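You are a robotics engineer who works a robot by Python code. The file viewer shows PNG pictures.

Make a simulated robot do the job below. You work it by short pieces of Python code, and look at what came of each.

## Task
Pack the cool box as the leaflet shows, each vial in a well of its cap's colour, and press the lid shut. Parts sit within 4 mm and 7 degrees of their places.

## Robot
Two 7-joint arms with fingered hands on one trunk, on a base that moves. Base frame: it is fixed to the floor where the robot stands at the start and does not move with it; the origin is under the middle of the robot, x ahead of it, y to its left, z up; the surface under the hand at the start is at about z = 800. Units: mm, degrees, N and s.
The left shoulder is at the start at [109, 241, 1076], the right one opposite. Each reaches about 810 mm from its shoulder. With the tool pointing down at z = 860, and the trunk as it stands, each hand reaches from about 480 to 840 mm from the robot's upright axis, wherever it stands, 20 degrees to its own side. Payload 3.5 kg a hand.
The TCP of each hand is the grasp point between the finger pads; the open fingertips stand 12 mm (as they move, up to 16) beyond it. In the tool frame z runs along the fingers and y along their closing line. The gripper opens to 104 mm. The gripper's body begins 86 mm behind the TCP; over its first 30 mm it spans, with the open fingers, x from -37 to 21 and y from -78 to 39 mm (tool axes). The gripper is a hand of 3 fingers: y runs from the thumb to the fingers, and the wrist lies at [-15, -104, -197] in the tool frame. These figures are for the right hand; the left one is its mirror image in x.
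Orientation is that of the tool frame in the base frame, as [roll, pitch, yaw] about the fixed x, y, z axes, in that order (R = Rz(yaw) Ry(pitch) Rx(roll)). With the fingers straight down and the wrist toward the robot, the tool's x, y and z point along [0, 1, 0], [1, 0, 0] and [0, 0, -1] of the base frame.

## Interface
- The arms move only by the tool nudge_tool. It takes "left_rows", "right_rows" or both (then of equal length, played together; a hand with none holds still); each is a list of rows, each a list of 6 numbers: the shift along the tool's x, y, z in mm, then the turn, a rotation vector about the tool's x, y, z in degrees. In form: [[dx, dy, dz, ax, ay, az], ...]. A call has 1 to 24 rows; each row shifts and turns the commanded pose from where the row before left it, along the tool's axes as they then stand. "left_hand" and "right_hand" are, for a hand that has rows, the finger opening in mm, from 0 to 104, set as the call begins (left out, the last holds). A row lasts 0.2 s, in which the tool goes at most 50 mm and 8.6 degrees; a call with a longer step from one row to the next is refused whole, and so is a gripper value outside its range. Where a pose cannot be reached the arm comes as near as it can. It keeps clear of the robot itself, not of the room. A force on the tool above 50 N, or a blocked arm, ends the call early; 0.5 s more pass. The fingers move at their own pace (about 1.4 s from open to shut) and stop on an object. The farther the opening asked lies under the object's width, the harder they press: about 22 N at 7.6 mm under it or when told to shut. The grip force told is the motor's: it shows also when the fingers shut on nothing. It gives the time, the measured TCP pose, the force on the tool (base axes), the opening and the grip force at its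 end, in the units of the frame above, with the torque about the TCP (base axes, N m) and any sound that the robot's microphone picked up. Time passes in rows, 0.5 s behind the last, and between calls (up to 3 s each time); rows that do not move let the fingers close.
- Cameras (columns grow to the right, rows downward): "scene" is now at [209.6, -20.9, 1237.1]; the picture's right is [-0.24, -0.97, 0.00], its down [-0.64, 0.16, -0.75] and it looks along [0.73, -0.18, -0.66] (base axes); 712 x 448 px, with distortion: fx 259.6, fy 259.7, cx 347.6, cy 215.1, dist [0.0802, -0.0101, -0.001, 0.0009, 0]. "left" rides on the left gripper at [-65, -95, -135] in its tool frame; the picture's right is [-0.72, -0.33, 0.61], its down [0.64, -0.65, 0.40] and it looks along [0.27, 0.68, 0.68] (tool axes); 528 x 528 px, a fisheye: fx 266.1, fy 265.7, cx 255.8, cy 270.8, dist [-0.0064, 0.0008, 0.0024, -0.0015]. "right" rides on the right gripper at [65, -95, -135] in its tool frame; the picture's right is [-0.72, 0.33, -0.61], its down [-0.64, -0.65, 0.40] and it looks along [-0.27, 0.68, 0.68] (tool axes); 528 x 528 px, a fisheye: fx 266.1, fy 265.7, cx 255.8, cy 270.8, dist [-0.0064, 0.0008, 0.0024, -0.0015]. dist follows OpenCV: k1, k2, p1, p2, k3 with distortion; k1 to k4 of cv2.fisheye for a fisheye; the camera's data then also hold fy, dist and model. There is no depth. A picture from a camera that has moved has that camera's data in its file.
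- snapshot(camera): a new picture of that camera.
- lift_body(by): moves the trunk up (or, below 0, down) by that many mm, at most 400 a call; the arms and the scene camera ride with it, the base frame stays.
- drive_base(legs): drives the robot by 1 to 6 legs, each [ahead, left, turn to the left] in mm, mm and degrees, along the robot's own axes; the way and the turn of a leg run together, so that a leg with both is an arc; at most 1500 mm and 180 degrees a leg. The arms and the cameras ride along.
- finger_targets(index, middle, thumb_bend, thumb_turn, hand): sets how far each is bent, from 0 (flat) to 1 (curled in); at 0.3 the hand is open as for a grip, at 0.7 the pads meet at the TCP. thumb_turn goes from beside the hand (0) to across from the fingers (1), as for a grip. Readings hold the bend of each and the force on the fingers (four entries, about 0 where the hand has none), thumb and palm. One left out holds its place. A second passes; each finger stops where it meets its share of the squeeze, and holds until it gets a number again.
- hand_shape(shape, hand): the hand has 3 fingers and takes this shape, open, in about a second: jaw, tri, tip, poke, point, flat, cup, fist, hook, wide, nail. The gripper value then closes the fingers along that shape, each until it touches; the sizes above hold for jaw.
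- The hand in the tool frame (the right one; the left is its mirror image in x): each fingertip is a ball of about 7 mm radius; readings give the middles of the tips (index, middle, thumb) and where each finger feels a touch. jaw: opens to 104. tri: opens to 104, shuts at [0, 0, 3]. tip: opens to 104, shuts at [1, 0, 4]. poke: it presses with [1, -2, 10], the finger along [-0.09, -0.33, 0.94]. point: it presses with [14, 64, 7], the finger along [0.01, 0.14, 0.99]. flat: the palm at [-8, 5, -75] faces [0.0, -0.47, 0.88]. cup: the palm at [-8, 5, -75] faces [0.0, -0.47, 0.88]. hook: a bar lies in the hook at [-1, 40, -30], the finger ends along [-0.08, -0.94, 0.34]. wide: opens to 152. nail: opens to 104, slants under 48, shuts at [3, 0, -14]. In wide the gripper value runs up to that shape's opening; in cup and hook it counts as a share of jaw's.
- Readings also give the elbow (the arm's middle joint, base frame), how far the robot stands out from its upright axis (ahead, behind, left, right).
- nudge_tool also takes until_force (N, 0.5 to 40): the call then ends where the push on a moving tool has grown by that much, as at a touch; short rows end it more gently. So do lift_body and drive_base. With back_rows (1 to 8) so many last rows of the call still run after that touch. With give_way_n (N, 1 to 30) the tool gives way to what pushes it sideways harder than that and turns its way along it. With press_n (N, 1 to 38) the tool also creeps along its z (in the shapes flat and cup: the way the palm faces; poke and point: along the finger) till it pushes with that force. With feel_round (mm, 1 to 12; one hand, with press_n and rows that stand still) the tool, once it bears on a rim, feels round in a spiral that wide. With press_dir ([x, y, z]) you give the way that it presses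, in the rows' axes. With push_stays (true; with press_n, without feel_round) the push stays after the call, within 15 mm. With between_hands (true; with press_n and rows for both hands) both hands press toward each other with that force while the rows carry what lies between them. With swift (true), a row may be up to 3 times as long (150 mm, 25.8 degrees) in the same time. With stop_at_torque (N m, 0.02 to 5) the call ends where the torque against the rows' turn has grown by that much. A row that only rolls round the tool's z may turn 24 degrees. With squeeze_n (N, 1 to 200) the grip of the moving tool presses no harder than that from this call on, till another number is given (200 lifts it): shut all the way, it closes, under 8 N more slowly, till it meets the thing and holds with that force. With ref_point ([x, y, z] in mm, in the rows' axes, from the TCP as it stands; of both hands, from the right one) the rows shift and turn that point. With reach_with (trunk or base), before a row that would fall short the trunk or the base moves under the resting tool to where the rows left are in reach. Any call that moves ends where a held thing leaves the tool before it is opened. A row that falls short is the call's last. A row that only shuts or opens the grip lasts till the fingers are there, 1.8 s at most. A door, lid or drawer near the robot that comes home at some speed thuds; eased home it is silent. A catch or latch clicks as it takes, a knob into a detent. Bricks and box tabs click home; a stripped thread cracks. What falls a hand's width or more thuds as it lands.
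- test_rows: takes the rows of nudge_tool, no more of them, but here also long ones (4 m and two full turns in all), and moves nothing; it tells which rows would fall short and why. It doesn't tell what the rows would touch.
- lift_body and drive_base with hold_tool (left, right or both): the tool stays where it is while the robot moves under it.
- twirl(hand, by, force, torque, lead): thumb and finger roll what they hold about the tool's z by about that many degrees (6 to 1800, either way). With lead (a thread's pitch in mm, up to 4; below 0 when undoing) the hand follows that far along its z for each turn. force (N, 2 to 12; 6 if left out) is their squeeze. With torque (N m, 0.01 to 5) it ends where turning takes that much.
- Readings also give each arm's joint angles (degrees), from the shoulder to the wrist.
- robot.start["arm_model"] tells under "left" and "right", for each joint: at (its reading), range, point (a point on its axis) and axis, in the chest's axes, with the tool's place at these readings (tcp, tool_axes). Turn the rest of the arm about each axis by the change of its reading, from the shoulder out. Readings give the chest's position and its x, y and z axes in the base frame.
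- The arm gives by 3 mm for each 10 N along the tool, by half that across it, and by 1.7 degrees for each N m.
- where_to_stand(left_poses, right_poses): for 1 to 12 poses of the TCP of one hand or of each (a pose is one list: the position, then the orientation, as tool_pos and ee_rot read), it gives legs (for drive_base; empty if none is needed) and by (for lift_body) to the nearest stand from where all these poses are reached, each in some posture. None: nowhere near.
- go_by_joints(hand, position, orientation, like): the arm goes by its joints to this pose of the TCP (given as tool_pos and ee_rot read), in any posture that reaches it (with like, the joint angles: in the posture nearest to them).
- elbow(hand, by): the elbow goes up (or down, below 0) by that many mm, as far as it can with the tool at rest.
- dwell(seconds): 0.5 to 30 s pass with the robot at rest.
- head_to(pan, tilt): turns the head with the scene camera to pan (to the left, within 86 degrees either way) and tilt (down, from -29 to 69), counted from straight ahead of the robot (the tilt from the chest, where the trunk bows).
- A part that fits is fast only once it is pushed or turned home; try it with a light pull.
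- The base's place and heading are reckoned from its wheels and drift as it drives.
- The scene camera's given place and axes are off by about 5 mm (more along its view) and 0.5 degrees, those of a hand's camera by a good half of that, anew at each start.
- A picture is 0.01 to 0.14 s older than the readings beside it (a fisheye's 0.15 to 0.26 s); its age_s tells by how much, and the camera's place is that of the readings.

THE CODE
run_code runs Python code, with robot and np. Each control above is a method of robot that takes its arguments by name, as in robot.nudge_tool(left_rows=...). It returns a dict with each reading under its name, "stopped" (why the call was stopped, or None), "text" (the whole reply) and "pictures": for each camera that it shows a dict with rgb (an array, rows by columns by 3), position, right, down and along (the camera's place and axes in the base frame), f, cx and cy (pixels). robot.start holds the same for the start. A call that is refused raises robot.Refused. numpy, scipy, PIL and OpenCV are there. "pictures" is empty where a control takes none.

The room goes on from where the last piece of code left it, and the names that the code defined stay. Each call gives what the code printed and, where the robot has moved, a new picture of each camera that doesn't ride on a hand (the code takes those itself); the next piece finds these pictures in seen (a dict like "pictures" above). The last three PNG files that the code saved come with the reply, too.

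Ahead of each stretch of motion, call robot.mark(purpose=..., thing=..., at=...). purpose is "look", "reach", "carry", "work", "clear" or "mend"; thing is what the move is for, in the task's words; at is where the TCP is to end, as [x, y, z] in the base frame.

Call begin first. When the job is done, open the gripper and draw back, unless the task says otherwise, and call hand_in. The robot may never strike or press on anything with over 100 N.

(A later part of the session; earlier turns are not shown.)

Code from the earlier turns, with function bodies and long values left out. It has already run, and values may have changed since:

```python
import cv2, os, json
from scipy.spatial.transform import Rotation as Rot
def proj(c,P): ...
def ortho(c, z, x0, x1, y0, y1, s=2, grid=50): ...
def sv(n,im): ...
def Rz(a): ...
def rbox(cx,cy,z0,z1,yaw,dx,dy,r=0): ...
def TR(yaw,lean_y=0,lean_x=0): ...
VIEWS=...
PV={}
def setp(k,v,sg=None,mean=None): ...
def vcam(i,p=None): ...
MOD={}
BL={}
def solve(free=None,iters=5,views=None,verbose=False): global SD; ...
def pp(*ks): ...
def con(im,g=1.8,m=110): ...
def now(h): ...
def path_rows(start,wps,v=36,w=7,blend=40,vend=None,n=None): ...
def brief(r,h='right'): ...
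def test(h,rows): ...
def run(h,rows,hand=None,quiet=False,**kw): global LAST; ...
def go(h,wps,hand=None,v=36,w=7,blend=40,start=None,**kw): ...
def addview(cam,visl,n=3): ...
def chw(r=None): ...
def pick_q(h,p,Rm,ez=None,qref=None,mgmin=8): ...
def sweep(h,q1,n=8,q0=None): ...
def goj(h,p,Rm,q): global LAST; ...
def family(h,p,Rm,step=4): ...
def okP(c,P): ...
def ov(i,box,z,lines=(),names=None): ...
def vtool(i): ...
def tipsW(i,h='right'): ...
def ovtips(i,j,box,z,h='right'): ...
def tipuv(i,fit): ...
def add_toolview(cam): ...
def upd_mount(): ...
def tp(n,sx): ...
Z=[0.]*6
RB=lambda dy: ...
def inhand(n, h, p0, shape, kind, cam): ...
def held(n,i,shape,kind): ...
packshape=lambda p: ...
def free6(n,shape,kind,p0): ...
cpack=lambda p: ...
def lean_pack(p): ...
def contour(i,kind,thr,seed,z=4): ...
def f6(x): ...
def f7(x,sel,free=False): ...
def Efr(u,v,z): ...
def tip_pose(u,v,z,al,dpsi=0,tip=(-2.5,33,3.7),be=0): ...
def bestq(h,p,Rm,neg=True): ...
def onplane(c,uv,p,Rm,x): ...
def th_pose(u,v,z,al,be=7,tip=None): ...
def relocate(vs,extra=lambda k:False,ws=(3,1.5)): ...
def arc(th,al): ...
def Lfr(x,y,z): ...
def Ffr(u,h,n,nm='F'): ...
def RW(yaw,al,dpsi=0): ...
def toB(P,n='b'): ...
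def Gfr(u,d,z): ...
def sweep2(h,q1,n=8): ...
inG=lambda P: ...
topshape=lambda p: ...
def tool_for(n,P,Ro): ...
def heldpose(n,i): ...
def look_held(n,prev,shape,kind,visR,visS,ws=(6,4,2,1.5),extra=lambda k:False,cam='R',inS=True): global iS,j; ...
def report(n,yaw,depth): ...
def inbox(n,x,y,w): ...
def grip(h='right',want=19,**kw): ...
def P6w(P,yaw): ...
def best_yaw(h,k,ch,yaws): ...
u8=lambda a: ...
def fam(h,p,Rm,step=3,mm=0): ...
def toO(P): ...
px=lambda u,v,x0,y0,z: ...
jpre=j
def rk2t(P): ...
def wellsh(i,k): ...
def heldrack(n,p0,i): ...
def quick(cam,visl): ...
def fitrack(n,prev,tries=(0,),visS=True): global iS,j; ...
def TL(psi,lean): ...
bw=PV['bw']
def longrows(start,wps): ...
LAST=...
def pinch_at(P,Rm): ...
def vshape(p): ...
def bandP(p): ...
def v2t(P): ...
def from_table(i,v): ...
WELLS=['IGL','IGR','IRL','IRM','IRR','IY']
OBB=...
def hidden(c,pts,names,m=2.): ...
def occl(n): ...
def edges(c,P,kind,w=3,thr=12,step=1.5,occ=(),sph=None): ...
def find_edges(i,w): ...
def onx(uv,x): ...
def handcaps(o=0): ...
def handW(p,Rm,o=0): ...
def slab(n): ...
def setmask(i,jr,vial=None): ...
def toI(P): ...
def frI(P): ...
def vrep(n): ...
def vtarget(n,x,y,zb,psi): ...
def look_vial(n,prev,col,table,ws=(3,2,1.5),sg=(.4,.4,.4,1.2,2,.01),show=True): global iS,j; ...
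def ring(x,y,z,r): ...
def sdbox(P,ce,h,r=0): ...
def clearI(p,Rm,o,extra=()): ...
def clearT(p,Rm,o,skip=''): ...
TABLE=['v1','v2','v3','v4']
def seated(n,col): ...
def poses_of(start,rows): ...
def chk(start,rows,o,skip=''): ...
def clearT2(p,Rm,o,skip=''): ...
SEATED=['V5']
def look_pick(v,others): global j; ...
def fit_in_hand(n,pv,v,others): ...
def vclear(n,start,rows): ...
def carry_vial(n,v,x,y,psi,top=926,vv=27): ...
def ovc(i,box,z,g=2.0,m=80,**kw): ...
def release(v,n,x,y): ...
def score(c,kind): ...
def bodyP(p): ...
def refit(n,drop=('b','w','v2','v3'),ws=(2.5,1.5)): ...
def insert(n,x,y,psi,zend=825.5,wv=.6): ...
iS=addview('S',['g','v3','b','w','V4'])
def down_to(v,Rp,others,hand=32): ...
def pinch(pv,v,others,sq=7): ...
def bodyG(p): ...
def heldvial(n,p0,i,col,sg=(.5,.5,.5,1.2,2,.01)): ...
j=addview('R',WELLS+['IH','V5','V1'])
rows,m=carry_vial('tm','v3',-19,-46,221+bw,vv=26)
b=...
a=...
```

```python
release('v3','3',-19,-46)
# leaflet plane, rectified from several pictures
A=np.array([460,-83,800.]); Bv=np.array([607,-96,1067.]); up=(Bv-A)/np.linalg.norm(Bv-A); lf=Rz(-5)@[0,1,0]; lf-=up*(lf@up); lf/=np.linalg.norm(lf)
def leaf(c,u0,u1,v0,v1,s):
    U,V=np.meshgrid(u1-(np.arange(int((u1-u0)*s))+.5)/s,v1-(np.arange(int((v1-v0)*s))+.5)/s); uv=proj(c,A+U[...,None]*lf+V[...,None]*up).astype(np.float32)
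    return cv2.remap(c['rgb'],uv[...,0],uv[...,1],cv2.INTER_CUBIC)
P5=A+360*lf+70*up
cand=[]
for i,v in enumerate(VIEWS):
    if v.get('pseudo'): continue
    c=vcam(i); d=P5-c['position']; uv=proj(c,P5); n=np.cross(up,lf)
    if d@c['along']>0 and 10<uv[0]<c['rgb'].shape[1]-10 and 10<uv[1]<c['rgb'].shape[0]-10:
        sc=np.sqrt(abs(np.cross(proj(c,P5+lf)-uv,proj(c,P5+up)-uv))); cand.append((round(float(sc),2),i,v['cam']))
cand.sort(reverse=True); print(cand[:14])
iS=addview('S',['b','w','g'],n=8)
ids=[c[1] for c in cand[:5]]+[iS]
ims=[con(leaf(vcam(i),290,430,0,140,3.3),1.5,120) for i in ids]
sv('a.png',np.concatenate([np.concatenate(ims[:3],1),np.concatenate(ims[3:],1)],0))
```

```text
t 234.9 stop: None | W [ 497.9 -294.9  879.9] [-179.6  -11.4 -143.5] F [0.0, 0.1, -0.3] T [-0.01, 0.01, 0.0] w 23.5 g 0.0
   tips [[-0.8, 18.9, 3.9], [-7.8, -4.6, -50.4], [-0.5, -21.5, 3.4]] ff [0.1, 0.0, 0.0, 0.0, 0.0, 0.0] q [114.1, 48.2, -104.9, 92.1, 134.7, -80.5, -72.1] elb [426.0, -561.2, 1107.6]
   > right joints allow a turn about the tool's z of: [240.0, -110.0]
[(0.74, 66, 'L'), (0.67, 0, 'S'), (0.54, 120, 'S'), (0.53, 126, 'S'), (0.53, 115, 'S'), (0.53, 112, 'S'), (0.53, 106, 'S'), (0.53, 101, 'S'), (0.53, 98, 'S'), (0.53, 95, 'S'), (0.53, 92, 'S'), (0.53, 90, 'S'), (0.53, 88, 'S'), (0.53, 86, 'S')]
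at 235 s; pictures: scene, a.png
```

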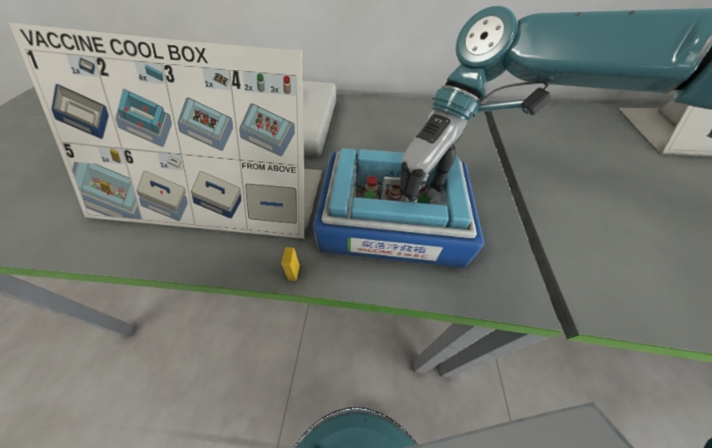

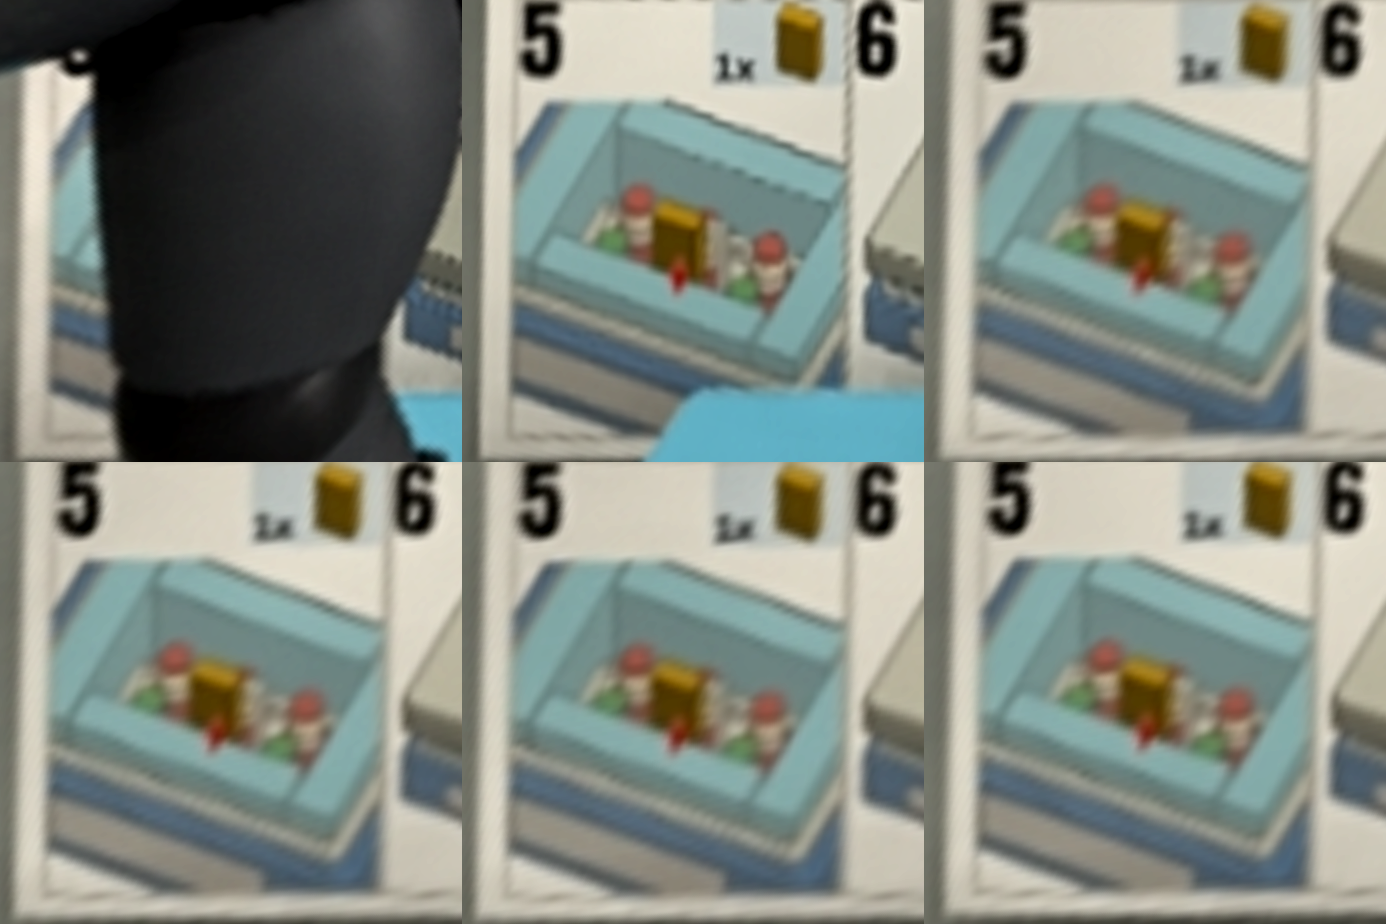

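```python
print([(k,round(PV[k],2)) for k in PV if k[0]=='g'])
def clearG(p,Rm,o):
    S=handW(p,Rm,o); return (sdbox(S[:,:3],[PV['gx'],PV['gy'],831],[14.7,7.5,31])-S[:,3]).min()
Rp=TL(90+PV['gw'],2); pg=np.array([PV['gx'],PV['gy'],861.9-8])-Rp@[0.1,-0.5,3.3]
Rl=TL(180+bw,2); pl=frI([-19,0,827+61.9-8])-Rl@[0.1,-0.5,3.3]
print(pg,clearT2(pg,Rp,13),clearT2(pl,Rl,9),clearI(pl,Rl,9))
st=now('right')
ok=test('right',longrows(st,[(st[0]+[0,0,72],st[1]),(np.array([445,-185,955.]),TL(150,-4)),(pg+[0,-10,90],Rp),(pg,Rp),(pg+[0,0,130],Rp),(pl+[0,0,100],Rl),(pl,Rl)]))
rows=path_rows(st,[(st[0]+[0,0,70],st[1]),(pg+[3,-12,92],TL(96,2)),(pg+[0,0,38],Rp)],v=34,w=8.2,blend=[26,32])
m=chk(st,rows,4,''); print(len(rows),test('right',rows))
fam('right',pg,Rp,3)
```

```text
[('gx', np.float64(392.41)), ('gy', np.float64(-74.81)), ('gw', np.float64(-1.12)), ('gL', np.float64(29.32)), ('gT', np.float64(14.93)), ('gH', np.float64(61.9))]
[392.9 -74.8 857.2] (np.float64(18.55906014315726), 'box') (np.float64(3.8858238552137596), 'IH') {'PL': np.float64(37.30781857495982), 'PR': np.float64(34.4481211374692), 'PF': np.float64(47.113948225317316), 'PN': np.float64(16.317172080079633), 'IH': np.float64(3.8858238552137596), 'p1': np.float64(8.767814579537227), 'p2': np.float64(7.102679963193605)}
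7 rows: every row is in reach
['2PN', '10PN', '33PN', '33PN', '32PN', '31PN', '31PN', '31PN', '31PN', '30PN', '31PN', '32PL', '34PL', '36PL', '42PL', '50PL', '58box', '59box', '45box', '34box', '32box']
21 rows: every row is in reach
21 True
    [ 103.   -1.  -93.  116.   59. -113.  126.] [ 448. -311. 1066.] 1
    [ 115.   -2. -101.  116.   69. -101.  132.] [ 441. -305. 1125.] 13
    [ 127.   -6. -109.  116.   76.  -89.  136.] [ 420. -294. 1180.] 17
    [ 138.  -10. -116.  116.   83.  -76.  138.] [ 387. -278. 1228.] 12
    [ 149.  -16. -123.  116.   90.  -63.  139.] [ 342. -259. 1264.] 6
    [ 103.   -1.  -93.  116. -121.  113.  -54.] [ 448. -311. 1066.] 1
    [ 115.   -2. -101.  116. -111.  101.  -48.] [ 441. -305. 1125.] 13
    [ 127.   -6. -109.  116. -104.   89.  -44.] [ 420. -294. 1180.] 17
    [ 138.  -10. -116.  116.  -97.   76.  -42.] [ 387. -278. 1228.] 12
    [ 149.  -16. -123.  116.  -90.   63.  -41.] [ 342. -259. 1264.] 6
at 235 s; pictures: scene
```

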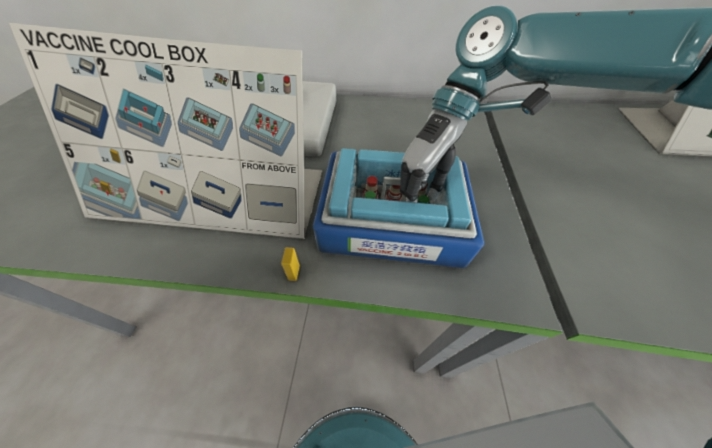

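```python
Rp=TL(90+PV['gw'],6); pg=np.array([PV['gx'],PV['gy'],861.9-8])-Rp@[0.1,-0.5,3.3]
rows=path_rows(st,[(st[0]+[0,0,70],st[1]),(pg+[3,-12,92],TL(96,5)),(pg+[0,0,34],Rp)],v=34,w=8.2,blend=[26,32])
robot.mark(purpose='reach',thing='logger',at=[float(x) for x in pg])
if chk(st,rows,4,'')>1 and test('right',rows): run('right',rows)
j=addview('R',['g','b','w']); VIEWS[j]['sph']=handW(*now('right'),4); relocate([j],ws=(5,3,1.5)); print(vtool(j)[0]-now('right')[0])
sv('a.png',ov(j,(0,0,528,528),2))
```

```text
['2PN', '10PN', '33PN', '33PN', '32PN', '31PN', '31PN', '30PN', '30PN', '30PN', '31PL', '32PL', '33PL', '37PL', '43PL', '51PL', '59box', '59box', '42box', '33box', '31box']
21 rows: every row is in reach
t 239.6 stop: None | W [394.8 -74.3 891. ] [179.6   5.8  88.6] F [0.1, 0.2, 0.1] T [0.03, -0.01, 0.02] w 23.8 g 0.0
   tips [[-0.8, 18.9, 3.9], [-8.6, -4.4, -46.3], [-0.5, -21.5, 3.4]] ff [0.0, 0.0, 0.1, 0.0, 0.0, 0.0] q [132.9, -6.9, -107.7, 112.5, 84.2, -88.9, 130.1] elb [403.5, -287.0, 1212.9]
   > right joints allow a turn about the tool's z of: [70.0, -270.0]
[-1.7 -0.1  1.3]
at 240 s; pictures: scene, a.png
```

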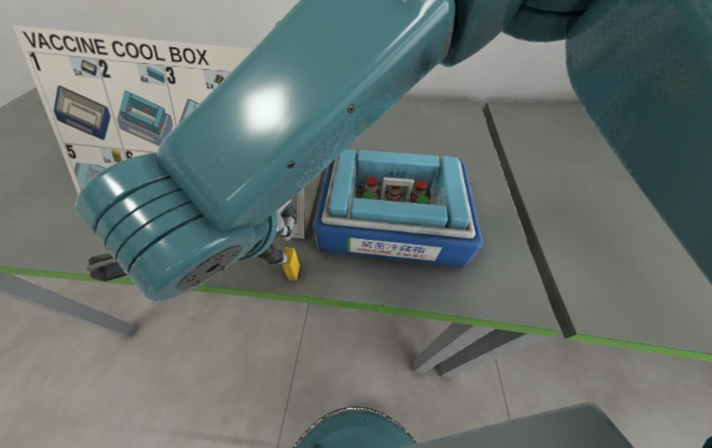

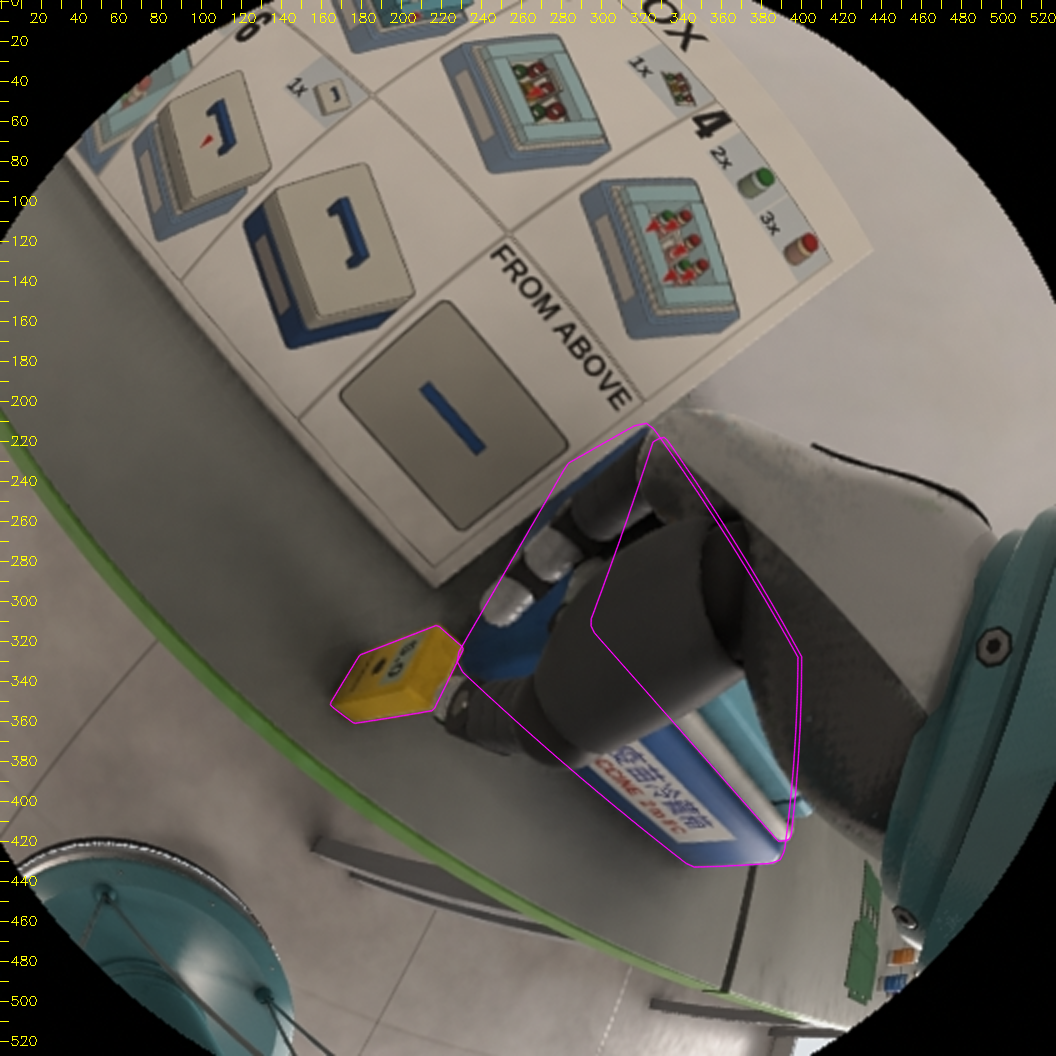

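```python
pa,Ra=vtool(j); pb,Rb=now('right'); st=(.7*pa+.3*pb,Ra); st[0][2]=pb[2]+.4
go('right',[(pg,Rp)],hand=42,v=8,w=3,start=st)
def look_logger():
    global j
    j=addview('R',['g','b']); VIEWS[j]['sph']=handW(*now('right'),10); relocate([j],ws=(4,2,1.5))
    P=np.array([PV['gx'],PV['gy'],861.9-8]); p,Rm=vtool(j); a=Rm.T@(P-p); b=now('right')[1].T@(P-now('right')[0]); print('pinch point in tool',np.round(a,1),'by reading',np.round(b,1)); return a,b
a,b=look_logger()
sv('a.png',ov(j,(150,250,330,430),6))
```

```text
7 rows: every row is in reach
t 241.5 stop: None | W [393.6 -76.6 858.1] [-179.9    5.7   88.9] F [-0.5, 0.1, -0.1] T [-0.04, -0.02, -0.02] w 40.2 g 0.0
   tips [[0.2, 28.2, 4.8], [-8.6, -4.4, -46.3], [-0.2, -28.7, 3.8]] ff [0.0, 0.1, 0.1, 0.0, 0.1, 0.0] q [118.7, -5.0, -104.2, 112.9, 73.3, -98.9, 130.4] elb [432.8, -291.5, 1145.4]
   > right joints allow a turn about the tool's z of: [70.0, -270.0]
pinch point in tool [ 1.7 -0.7  4.5] by reading [ 2.1 -1.2  4. ]
at 241 s; pictures: scene, a.png
```

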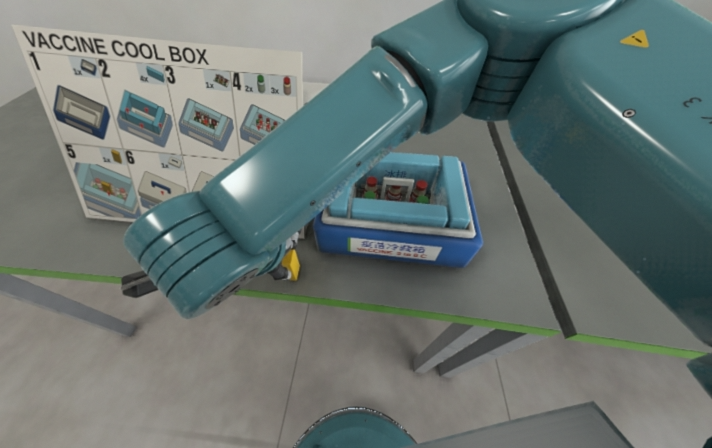

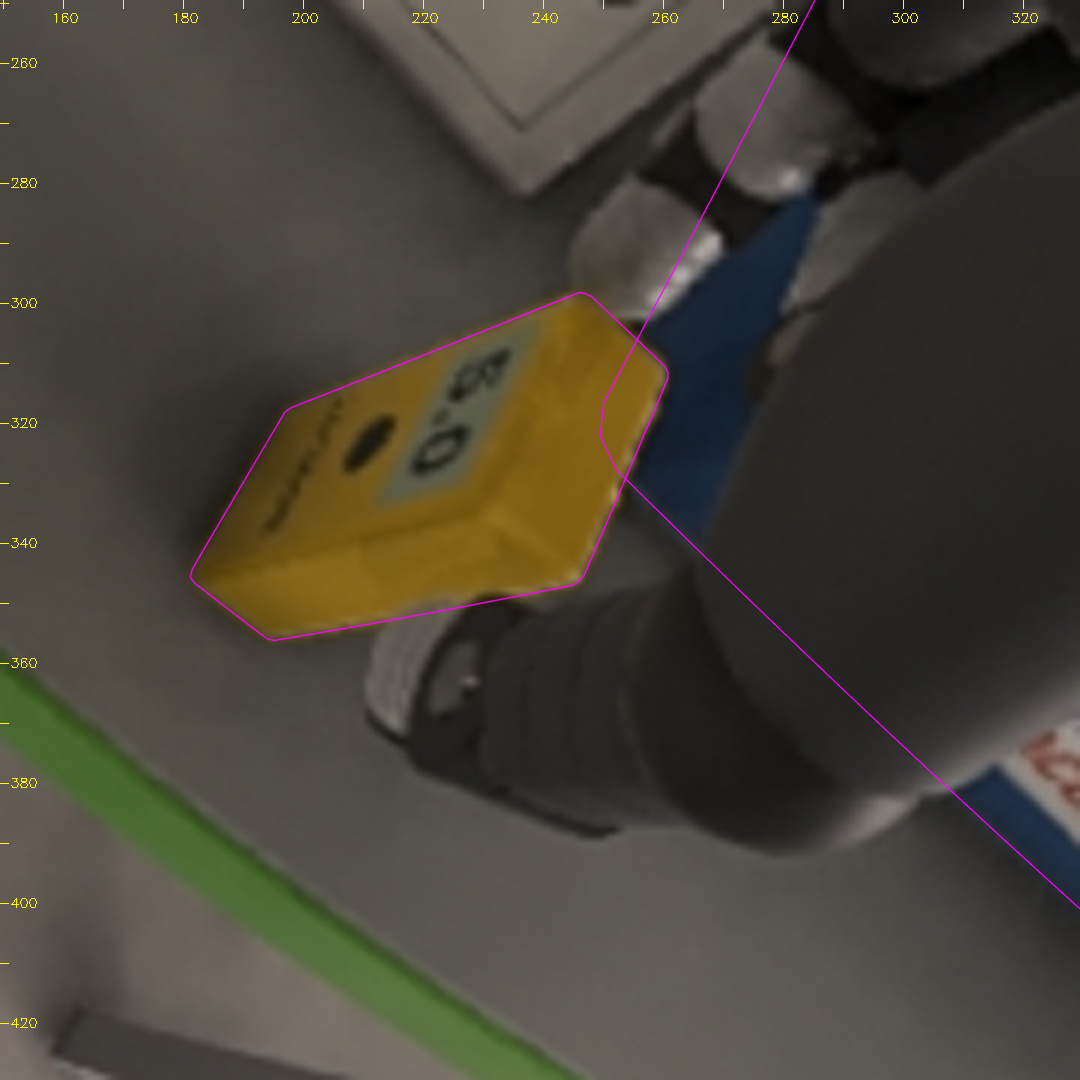

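```python
d=(.8*a+.2*b)-[0.1,-0.6,3.5]
run('right',[list(map(float,d))+[0,0,0],Z,Z,Z],hand=0,squeeze_n=7)
if LAST['right_finger_force']<5.5: run('right',[Z,Z])
a,b=look_logger()
GD=61.9-8
gshape=lambda p:rbox(0,0,-8,GD,0,p['gT'],p['gL'],1.0)
def heldlog(n,p0,i,sg=(.6,.8,.5,2,2,3)):
    for k in range(6): setp(f'{n}{k}',p0[k],sg[k])
    MOD[n+'c']=held(n,i,gshape,'yellow')
p,Rm=vtool(j); p0=list(np.r_[a,np.degrees(Rot.from_matrix(Rm.T@TR(90+PV['gw'])).as_rotvec())]); print(np.round(p0,1))
heldlog('tp',p0,j); VIEWS[j]['vis']=['tpc']; VIEWS[j]['sph']=handW(*vtool(j),5)
for w in (3,2,1.5): find_edges(j,w); solve(lambda k:k[:-1]=='tp',3,views=[j])
pp(*[f'tp{k}' for k in range(6)]); sv('a.png',ov(j,(160,270,290,380),8))
```

```text
t 242.7 stop: None | W [393.  -73.8 856.5] [-179.9    5.7   88.9] F [0.4, -0.8, 0.2] T [-0.01, -0.01, 0.0] w 26.5 g 6.4
   tips [[0.3, 18.3, 3.6], [-8.2, -3.8, -49.9], [0.4, -22.5, 3.5]] ff [6.9, 0.1, 0.0, 0.1, 6.9, 0.0] q [117.6, -4.9, -103.0, 112.6, 72.6, -100.5, 129.9] elb [435.6, -291.2, 1137.1]
   > right_touch: [[-0.1, 14.3, 3.5], -, [-0.6, -15.6, 2.4]]
   > right joints allow a turn about the tool's z of: [70.0, -270.0]
pinch point in tool [-0.4 -0.6  2.7] by reading [-0.8 -0.6  2.7]
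[-0.4 -0.6  2.7 -0.1  5.7 -0.1]
tp0=-0.76(0.25) tp1=-1.07(0.37) tp2=2.81(0.39) tp3=-1.03(0.38) tp4=6.1(0.3) tp5=-0.19(0.69)
at 243 s; pictures: scene, a.png
```

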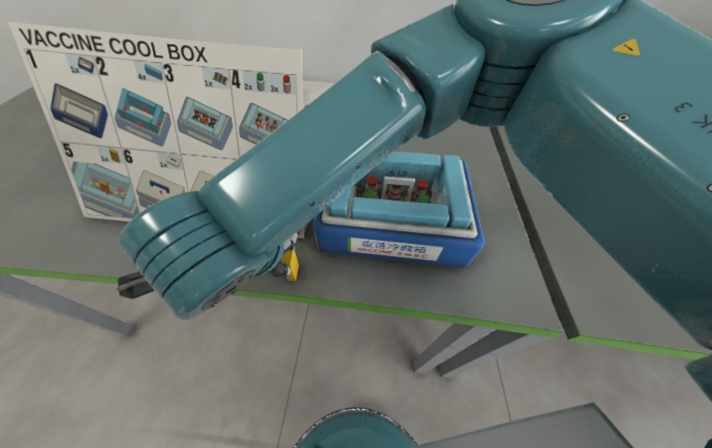

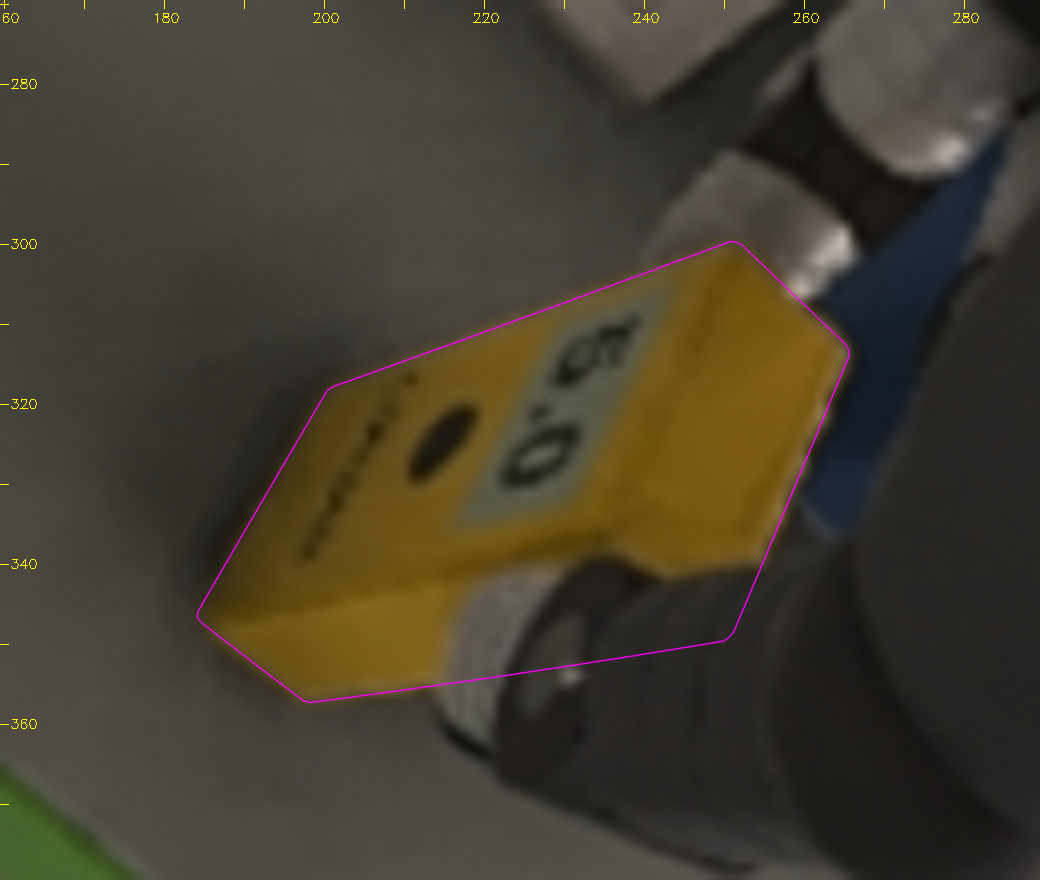

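```python
def gtarget(n,x,y,zb): return tool_for(n,frI([x,y,zb+GD]),TR(180+PV['Iw']))
st=vtool(j); pl,Rl=gtarget('tp',-19.5,0,853); up=926+GD+3
pm,_=gtarget('tp',-23,0,926)
rows=path_rows(st,[(np.r_[st[0][:2],up],TL(100,6)),(np.r_[pm[:2],up],Rl),(pl,Rl)],v=26,w=7.5,blend=[42,28])
m=chk(st,rows,5,'')
out=[]
for p,Rm in poses_of(st,rows):
    Q=toB((rbox(0,0,-8,GD,0,14.9,29.3)@Rot.from_rotvec(np.radians([PV['tp3'],PV['tp4'],PV['tp5']])).as_matrix().T+[PV['tp0'],PV['tp1'],PV['tp2']])@Rm.T+p)
    Q=np.concatenate([np.linspace(Q[a],Q[b],6) for a in range(8) for b in range(a)]); d={k:sdbox(Q,*OBB[k]).min() for k in OBB if k!='box'}; k=min(d,key=d.get); out.append(f'{d[k]:.0f}{k}')
print(out)
robot.mark(purpose='carry',thing='logger',at=[float(a) for a in gtarget('tp',-19,0,827)[0]])
if m>3 and len(rows)<24 and test('right',rows+[Z]):
    run('right',rows+[Z])
    j=addview('R',['b','w']+WELLS+['IH']+SEATED); iS=addview('S',['b','w','IH'])
    heldlog('tq',[PV[f'tp{k}'] for k in range(6)],j); VIEWS[j]['vis']=[k for k in VIEWS[j]['vis'] if k!='IY']+['tqc']; VIEWS[iS]['vis']+=['tqc']
    for i in (j,iS): VIEWS[i]['sph']=handW(*now('right'),5)
    relocate([j,iS],lambda k:k[:-1]=='tq',(4,3,2,1.5))
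    def grep(n):
        P,Ro=heldpose(n,j); print('top',np.round(toI(P),1),'foot',np.round(toI(P+Ro@[0,0,GD]),1),'rot',np.round(np.degrees(Rot.from_matrix(Ro@TR(180+PV['Iw']).T).as_rotvec()),1),'vtool-read',np.round(vtool(j)[0]-now('right')[0],1)); pp(*[f'{n}{k}' for k in range(6)])
    grep('tq'); grep('tp')
    sv('a.png',ovc(j,(120,250,310,440),5.5,1.5,85,names=['tqc','IH']+SEATED+WELLS)); sv('b.png',ov(iS,(340,110,470,230),8,names=['tqc','IH']+SEATED))
```

```text
['25box', '31box', '40box', '58box', '78box', '89PL', '86PL', '77PL', '70PL', '66PL', '65PL', '65PL', '65PN', '65PN', '66PN', '64PN', '44IH', '23IH', '12IH', '10IH']
['71PL', '72PL', '72PL', '72PL', '70PL', '60PL', '51PL', '36PL', '23PL', '19PL', '19PN', '18PN', '19PN', '19PN', '19PN', '18PN', '11IH', '10IH', '9IH', '9IH']
21 rows: every row is in reach
t 247.0 stop: None | W [ 501.  -248.7  907.7] [-178.6    6.   175.1] F [0.4, 0.4, 0.5] T [0.0, -0.01, -0.04] w 23.7 g 6.9
   tips [[0.3, 18.3, 3.6], [-8.1, -2.5, -59.3], [0.4, -22.5, 3.5]] ff [7.3, 0.0, 0.1, 0.1, 7.2, 0.0] q [106.4, 59.8, -85.4, 122.5, 94.1, -58.7, -10.1] elb [392.2, -613.6, 1082.4]
   > right_touch: [[0.2, 14.7, 4.3], -, [0.7, -16.3, 3.1]]
   > right joints allow a turn about the tool's z of: [150.0, -180.0]
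top [-20.7   0.5 908.6] foot [-19.9   0.9 854.7] rot [ 0.3 -0.8 -0.4] vtool-read [-1.4  0.5  3.5]
tq0=-0.73(0.19) tq1=-1.00(0.23) tq2=2.71(0.27) tq3=-1.62(0.79) tq4=5.15(0.75) tq5=0.15(0.87)
top [-20.7   0.4 908.5] foot [-20.8   0.2 854.6] rot [-0.2  0.1 -0.1] vtool-read [-1.4  0.5  3.5]
tp0=-0.76(0.00) tp1=-1.07(0.00) tp2=2.81(0.00) tp3=-1.03(0.00) tp4=6.1(0.0) tp5=-0.19(0.00)
at 247 s; pictures: scene, a.png, b.png
```

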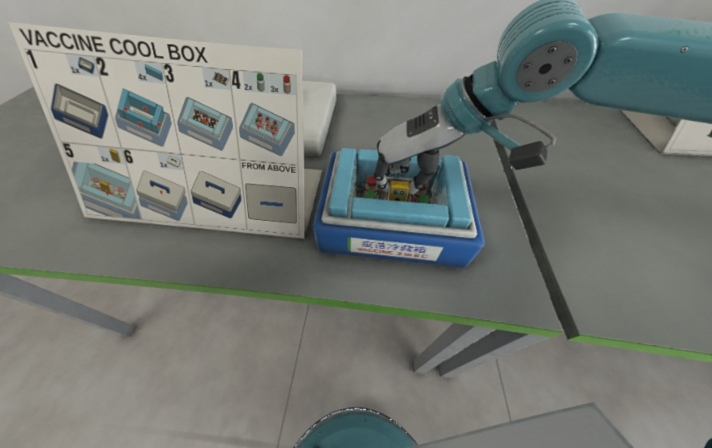

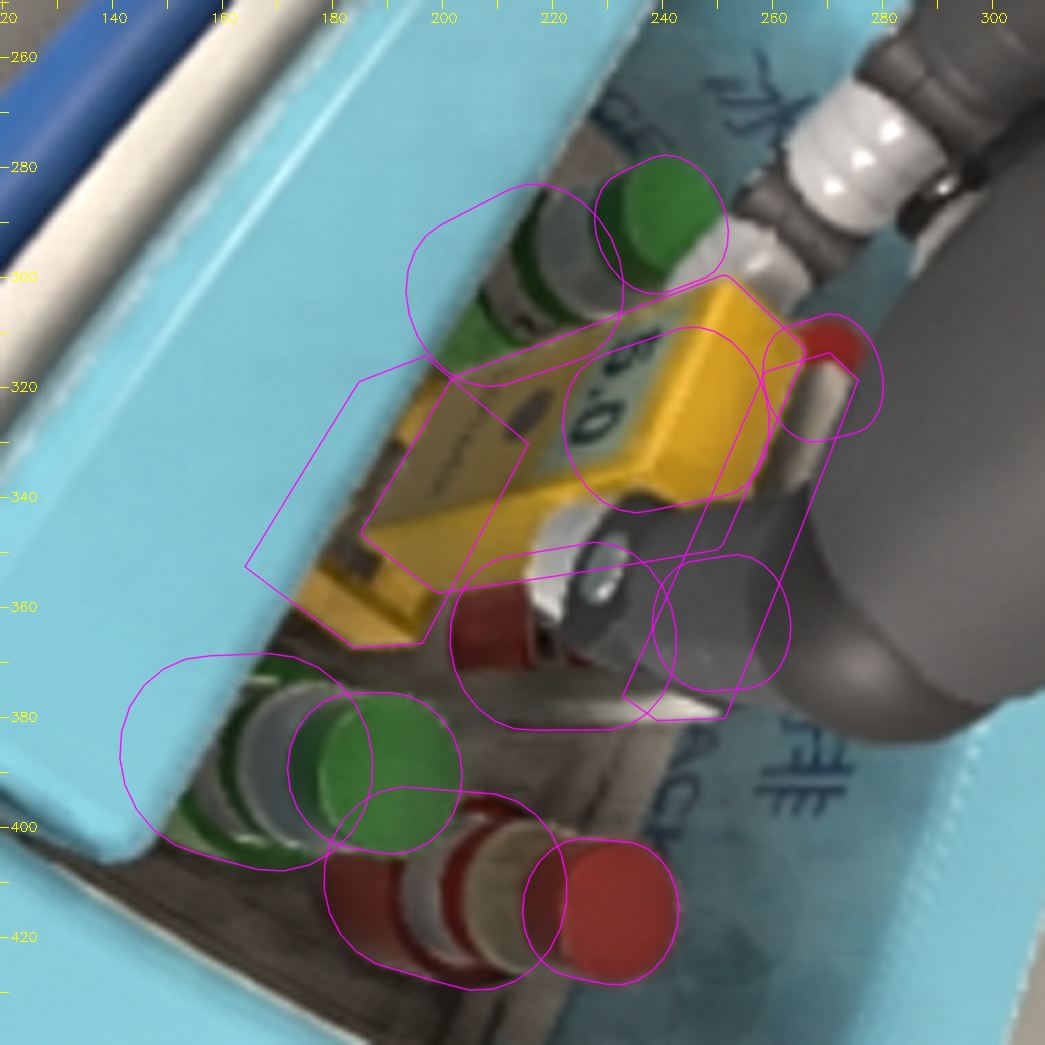

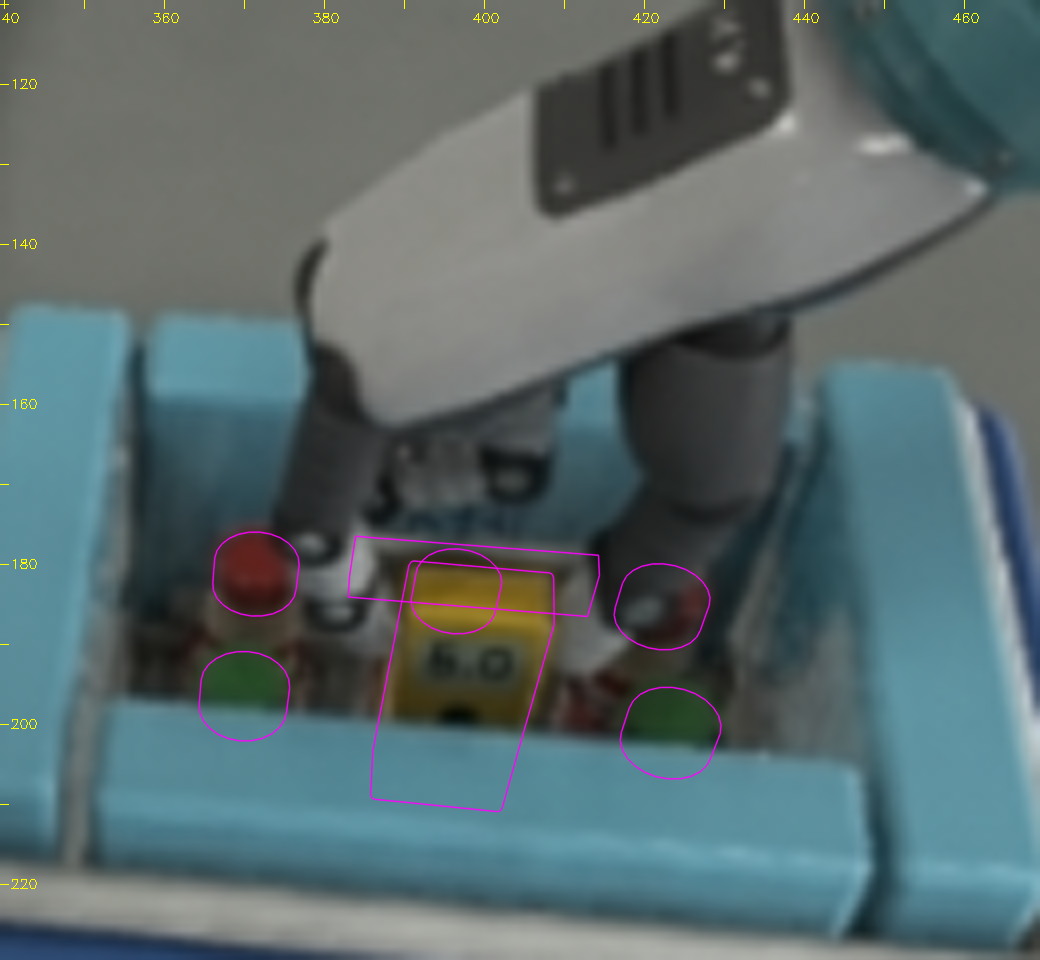

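```python
VIEWS[j]['vis']=[k for k in VIEWS[j]['vis'] if k not in('b','w')]+['IY']
P,Ro=heldpose('tq',j); VIEWS[j]['sphv']=np.array([np.r_[P+Ro@[0,y,z],8.5] for z in np.linspace(-3,GD-5,10) for y in(-9,0,9)])
relocate([j,iS],lambda k:k[:-1]=='tq',(3,2,1.5)); grep('tq'); print({k[1]:len(v[0]) for k,v in BL.items() if k[0]==j})
def rect(x,y,z,a,b): return frI([[x-a,y-b,z],[x+a,y-b,z],[x+a,y+b,z],[x-a,y+b,z],[x-a,y-b,z]])
sv('a.png',ovc(j,(160,270,290,410),7.5,1.5,85,names=['tqc','IH']+SEATED,lines=[rect(-19,0,848.1,11,18.6),rect(-19,0,848.1,8.5,16)]))
```

```text
top [-20.6   0.7 908.3] foot [-19.9   1.  854.4] rot [ 0.3 -0.8 -0.1] vtool-read [-1.2  0.7  3.1]
tq0=-0.74(0.19) tq1=-1.07(0.23) tq2=2.64(0.27) tq3=-1.66(0.82) tq4=5.22(0.78) tq5=-0.12(0.88)
{'IGR': 16, 'IRR': 27, 'IH': 6, 'V1': 29, 'V2': 9, 'V3': 28, 'tqc': 63, 'IY': 15}
at 247 s; pictures: a.png
```

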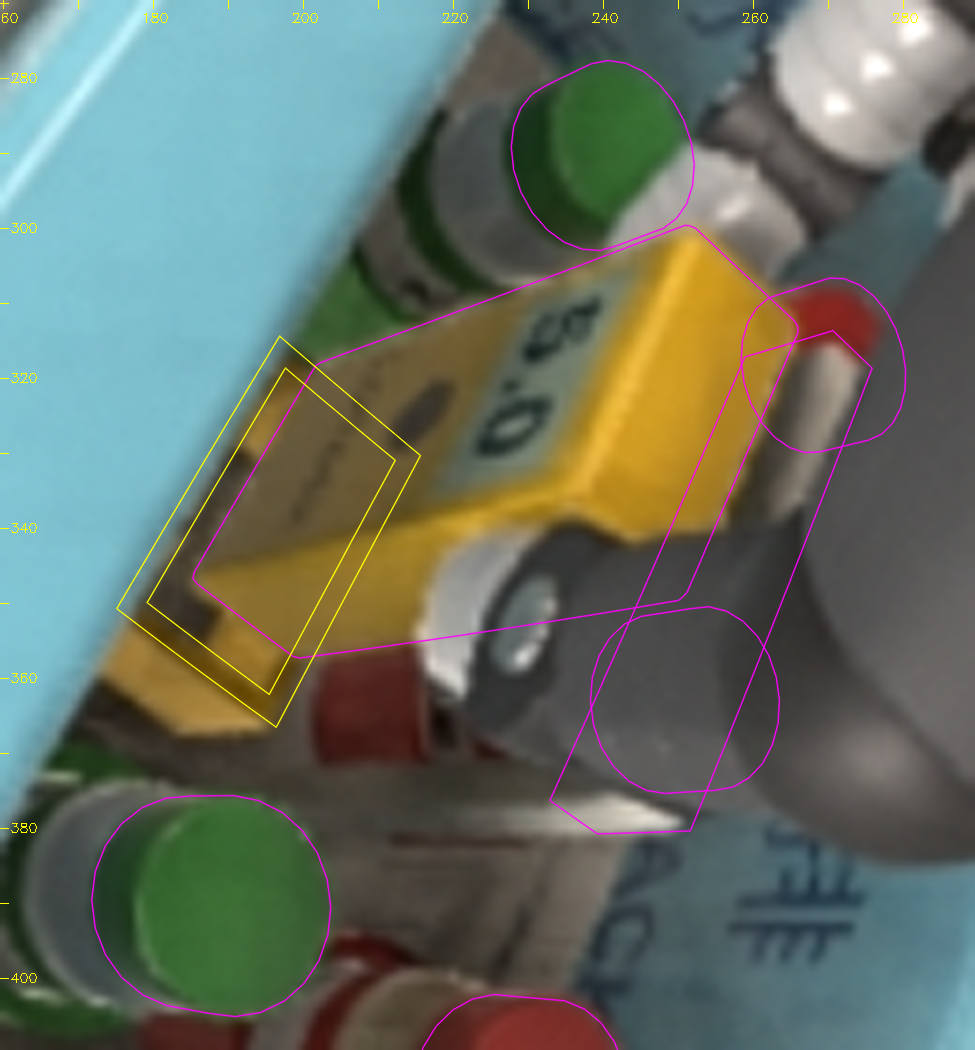

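```python
Rm=now('right')[1]
d1=Rm.T@(Rz(PV['Iw'])@[0.3,-1.2,-0.8]); dz=Rm.T@[0,0,-1.]
rows=[list(map(float,d1))+[0,0,0]]+[list(map(float,dz*s))+[0,0,0] for s in (1.5,2.5,3.3,3.3,3.3,3.3,3.3,2.6,1.7,1.0)]
run('right',rows,until_force=2.5)
P=now('right')[0]+now('right')[1]@[PV[f'tq{a}'] for a in range(3)]; print('foot by reading',np.round(toI(P-[0,0,GD]),1))
```

```text
t 248.7 stop: stopped in row 6 (right hand): the force on the tool changed by as much as was asked; the commanded pose now lies on the row's line, as far along as the tool got | W [ 501.8 -250.3  902.9] [-178.5    5.9  175.2] F [0.3, -0.3, 0.8] T [0.0, 0.01, 0.0] w 23.8 g 7.2
   tips [[0.3, 18.3, 3.6], [-8.1, -2.5, -59.3], [0.4, -22.5, 3.5]] ff [7.6, 0.1, 0.0, 0.1, 7.5, 0.1] q [106.5, 59.9, -87.0, 122.3, 93.6, -57.5, -10.6] elb [395.3, -612.7, 1085.7]
   > right_touch: [[0.5, 13.5, 3.6], -, [-0.1, -15.9, 2.7]]
   > right joints allow a turn about the tool's z of: [150.0, -180.0]
   > stopped in row 6 (right hand): the force on the tool changed by as much as was asked; the commanded pose now lies on the row's line, as far along as the tool got
foot by reading [-18.4  -1.5 846.5]
at 249 s; pictures: scene
```

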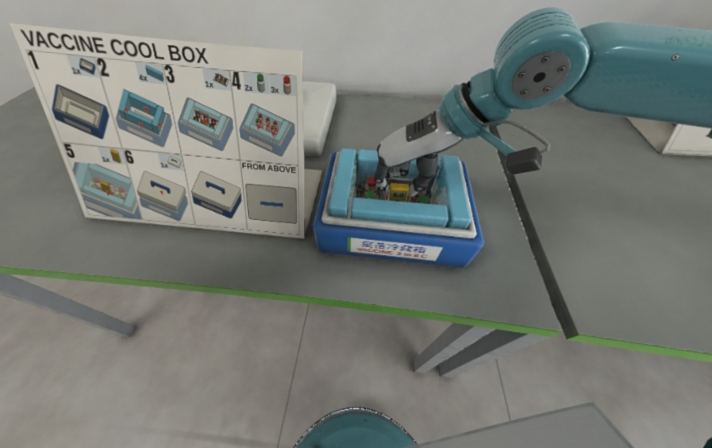

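```python
j=addview('R',[k for k in WELLS]+['IH']+SEATED,n=4); heldlog('tr',[PV[f'tq{k}'] for k in range(6)],j); VIEWS[j]['vis']+=['trc']; VIEWS[j]['sph']=handW(*now('right'),5)
P,Ro=heldpose('tr',j); VIEWS[j]['sphv']=np.array([np.r_[P+Ro@[0,y,z],8.5] for z in np.linspace(-3,GD-5,10) for y in(-9,0,9)])
relocate([j],lambda k:k[:-1]=='tr',(4,3,2,1.5)); grep('tr')
a=ovc(j,(168,300,238,380),9,1.8,95,names=['trc'],lines=[rect(-19,0,848.1,11,18.6),rect(-19,0,848.1,8.5,16)]); b=ovc(j,(168,300,238,380),9,1.8,95,names=[])
sv('a.png',np.concatenate([a,b],1))
sv('b.png',np.concatenate([con(ortho(vcam(jpre),zz,700,735,-402,-352,14,0),1.8,95) for zz in (825.4,823.5)],1))
```

```text
top [-19.2  -0.1 899.6] foot [-19.   -0.6 845.7] rot [-0.5 -0.2  0.9] vtool-read [-1.2  1.1 -1. ]
tr0=-1.20(0.24) tr1=-0.78(0.36) tr2=2.50(0.40) tr3=-0.99(1.04) tr4=5.60(1.02) tr5=-1.01(0.98)
at 249 s; pictures: a.png, b.png
```

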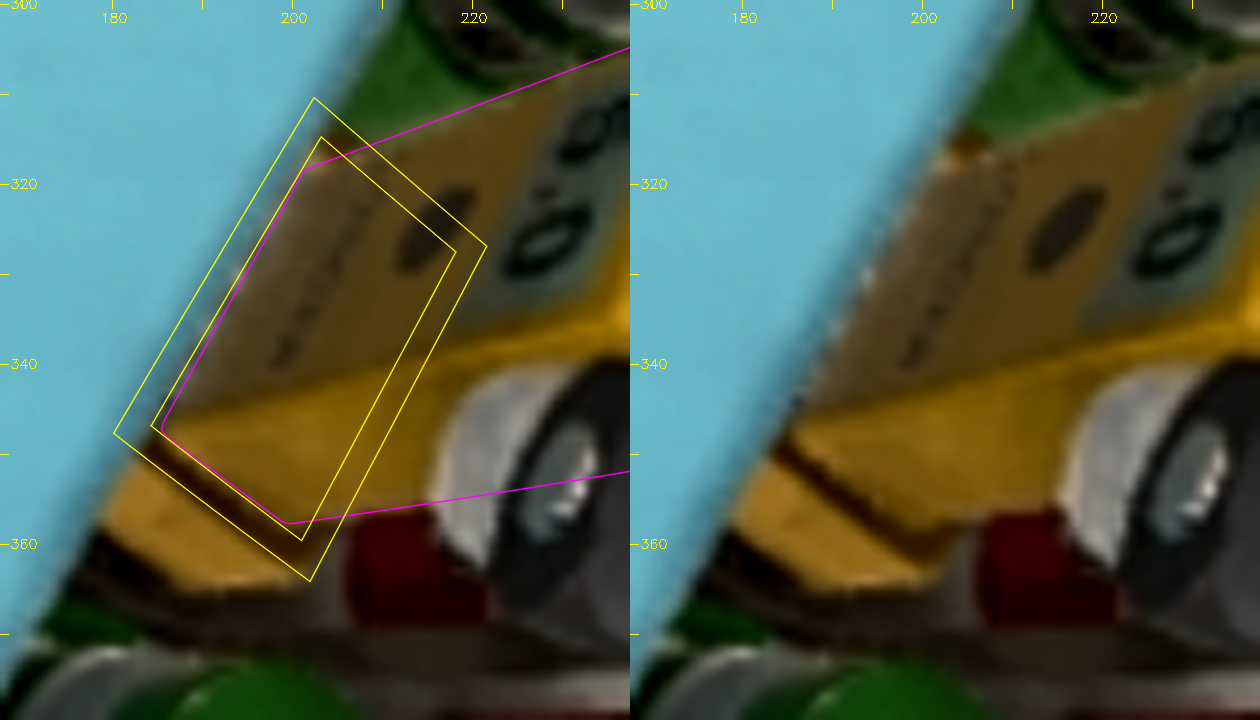

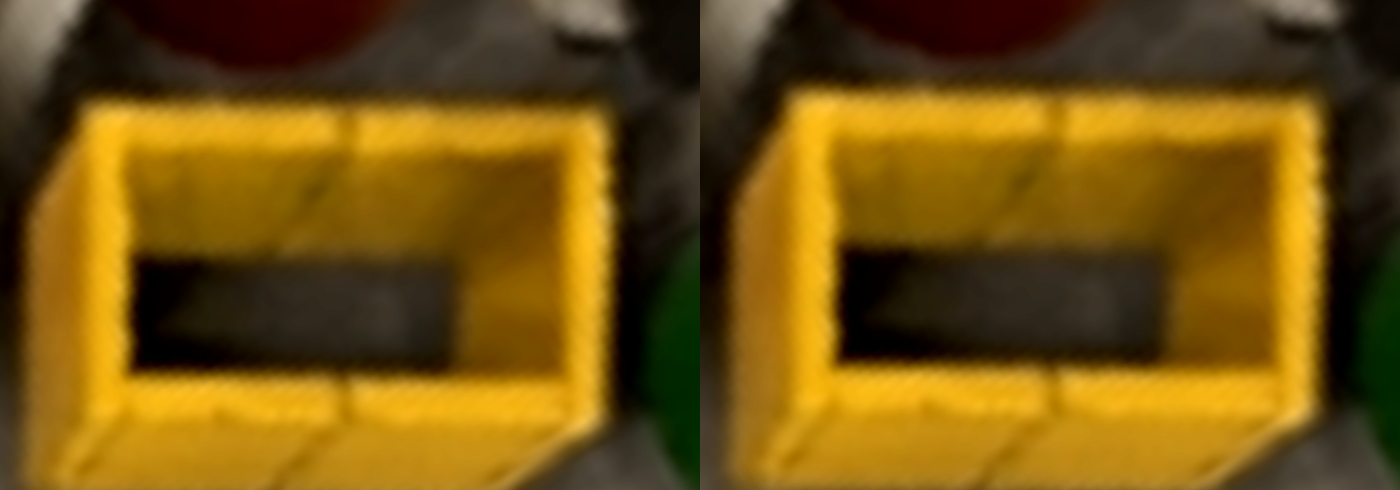

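```python
robot.mark(purpose='mend',thing='logger',at=[float(a) for a in gtarget('tp',-19,0,827)[0]])
Rm=now('right')[1]; W2T=lambda v:list(map(float,Rm.T@(Rz(PV['Iw'])@np.array(v,float))))+[0,0,0]
rows=[W2T([0,.3,1.5]),W2T([0,.9,0.3])]+[W2T([0,0,-s]) for s in (1.0,1.5,2.5,3.3,3.3,3.3,3.3,2.6,1.7,1.0)]
run('right',rows,until_force=2.5)
P=now('right')[0]+now('right')[1]@[PV[f'tq{a}'] for a in range(3)]; print('foot by reading',np.round(toI(P-[0,0,GD]),1))
```

```text
t 250.4 stop: stopped in row 6 (right hand): the force on the tool changed by as much as was asked; the commanded pose now lies on the row's line, as far along as the tool got | W [ 502.1 -249.5  902.8] [-178.6    6.   175.1] F [0.1, -0.5, 1.4] T [-0.01, 0.04, 0.01] w 24.2 g 7.3
   tips [[0.3, 18.3, 3.6], [-8.1, -2.5, -59.3], [0.4, -22.5, 3.5]] ff [7.3, 0.1, 0.0, 0.0, 7.5, 0.1] q [106.3, 59.7, -86.8, 122.3, 93.3, -57.5, -10.2] elb [397.4, -611.2, 1085.6]
   > right_touch: [[0.3, 14.0, 3.9], -, [0.0, -16.1, 3.3]]
   > right joints allow a turn about the tool's z of: [150.0, -180.0]
   > stopped in row 6 (right hand): the force on the tool changed by as much as was asked; the commanded pose now lies on the row's line, as far along as the tool got
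foot by reading [-18.2  -0.6 846.4]
at 250 s; pictures: scene
```

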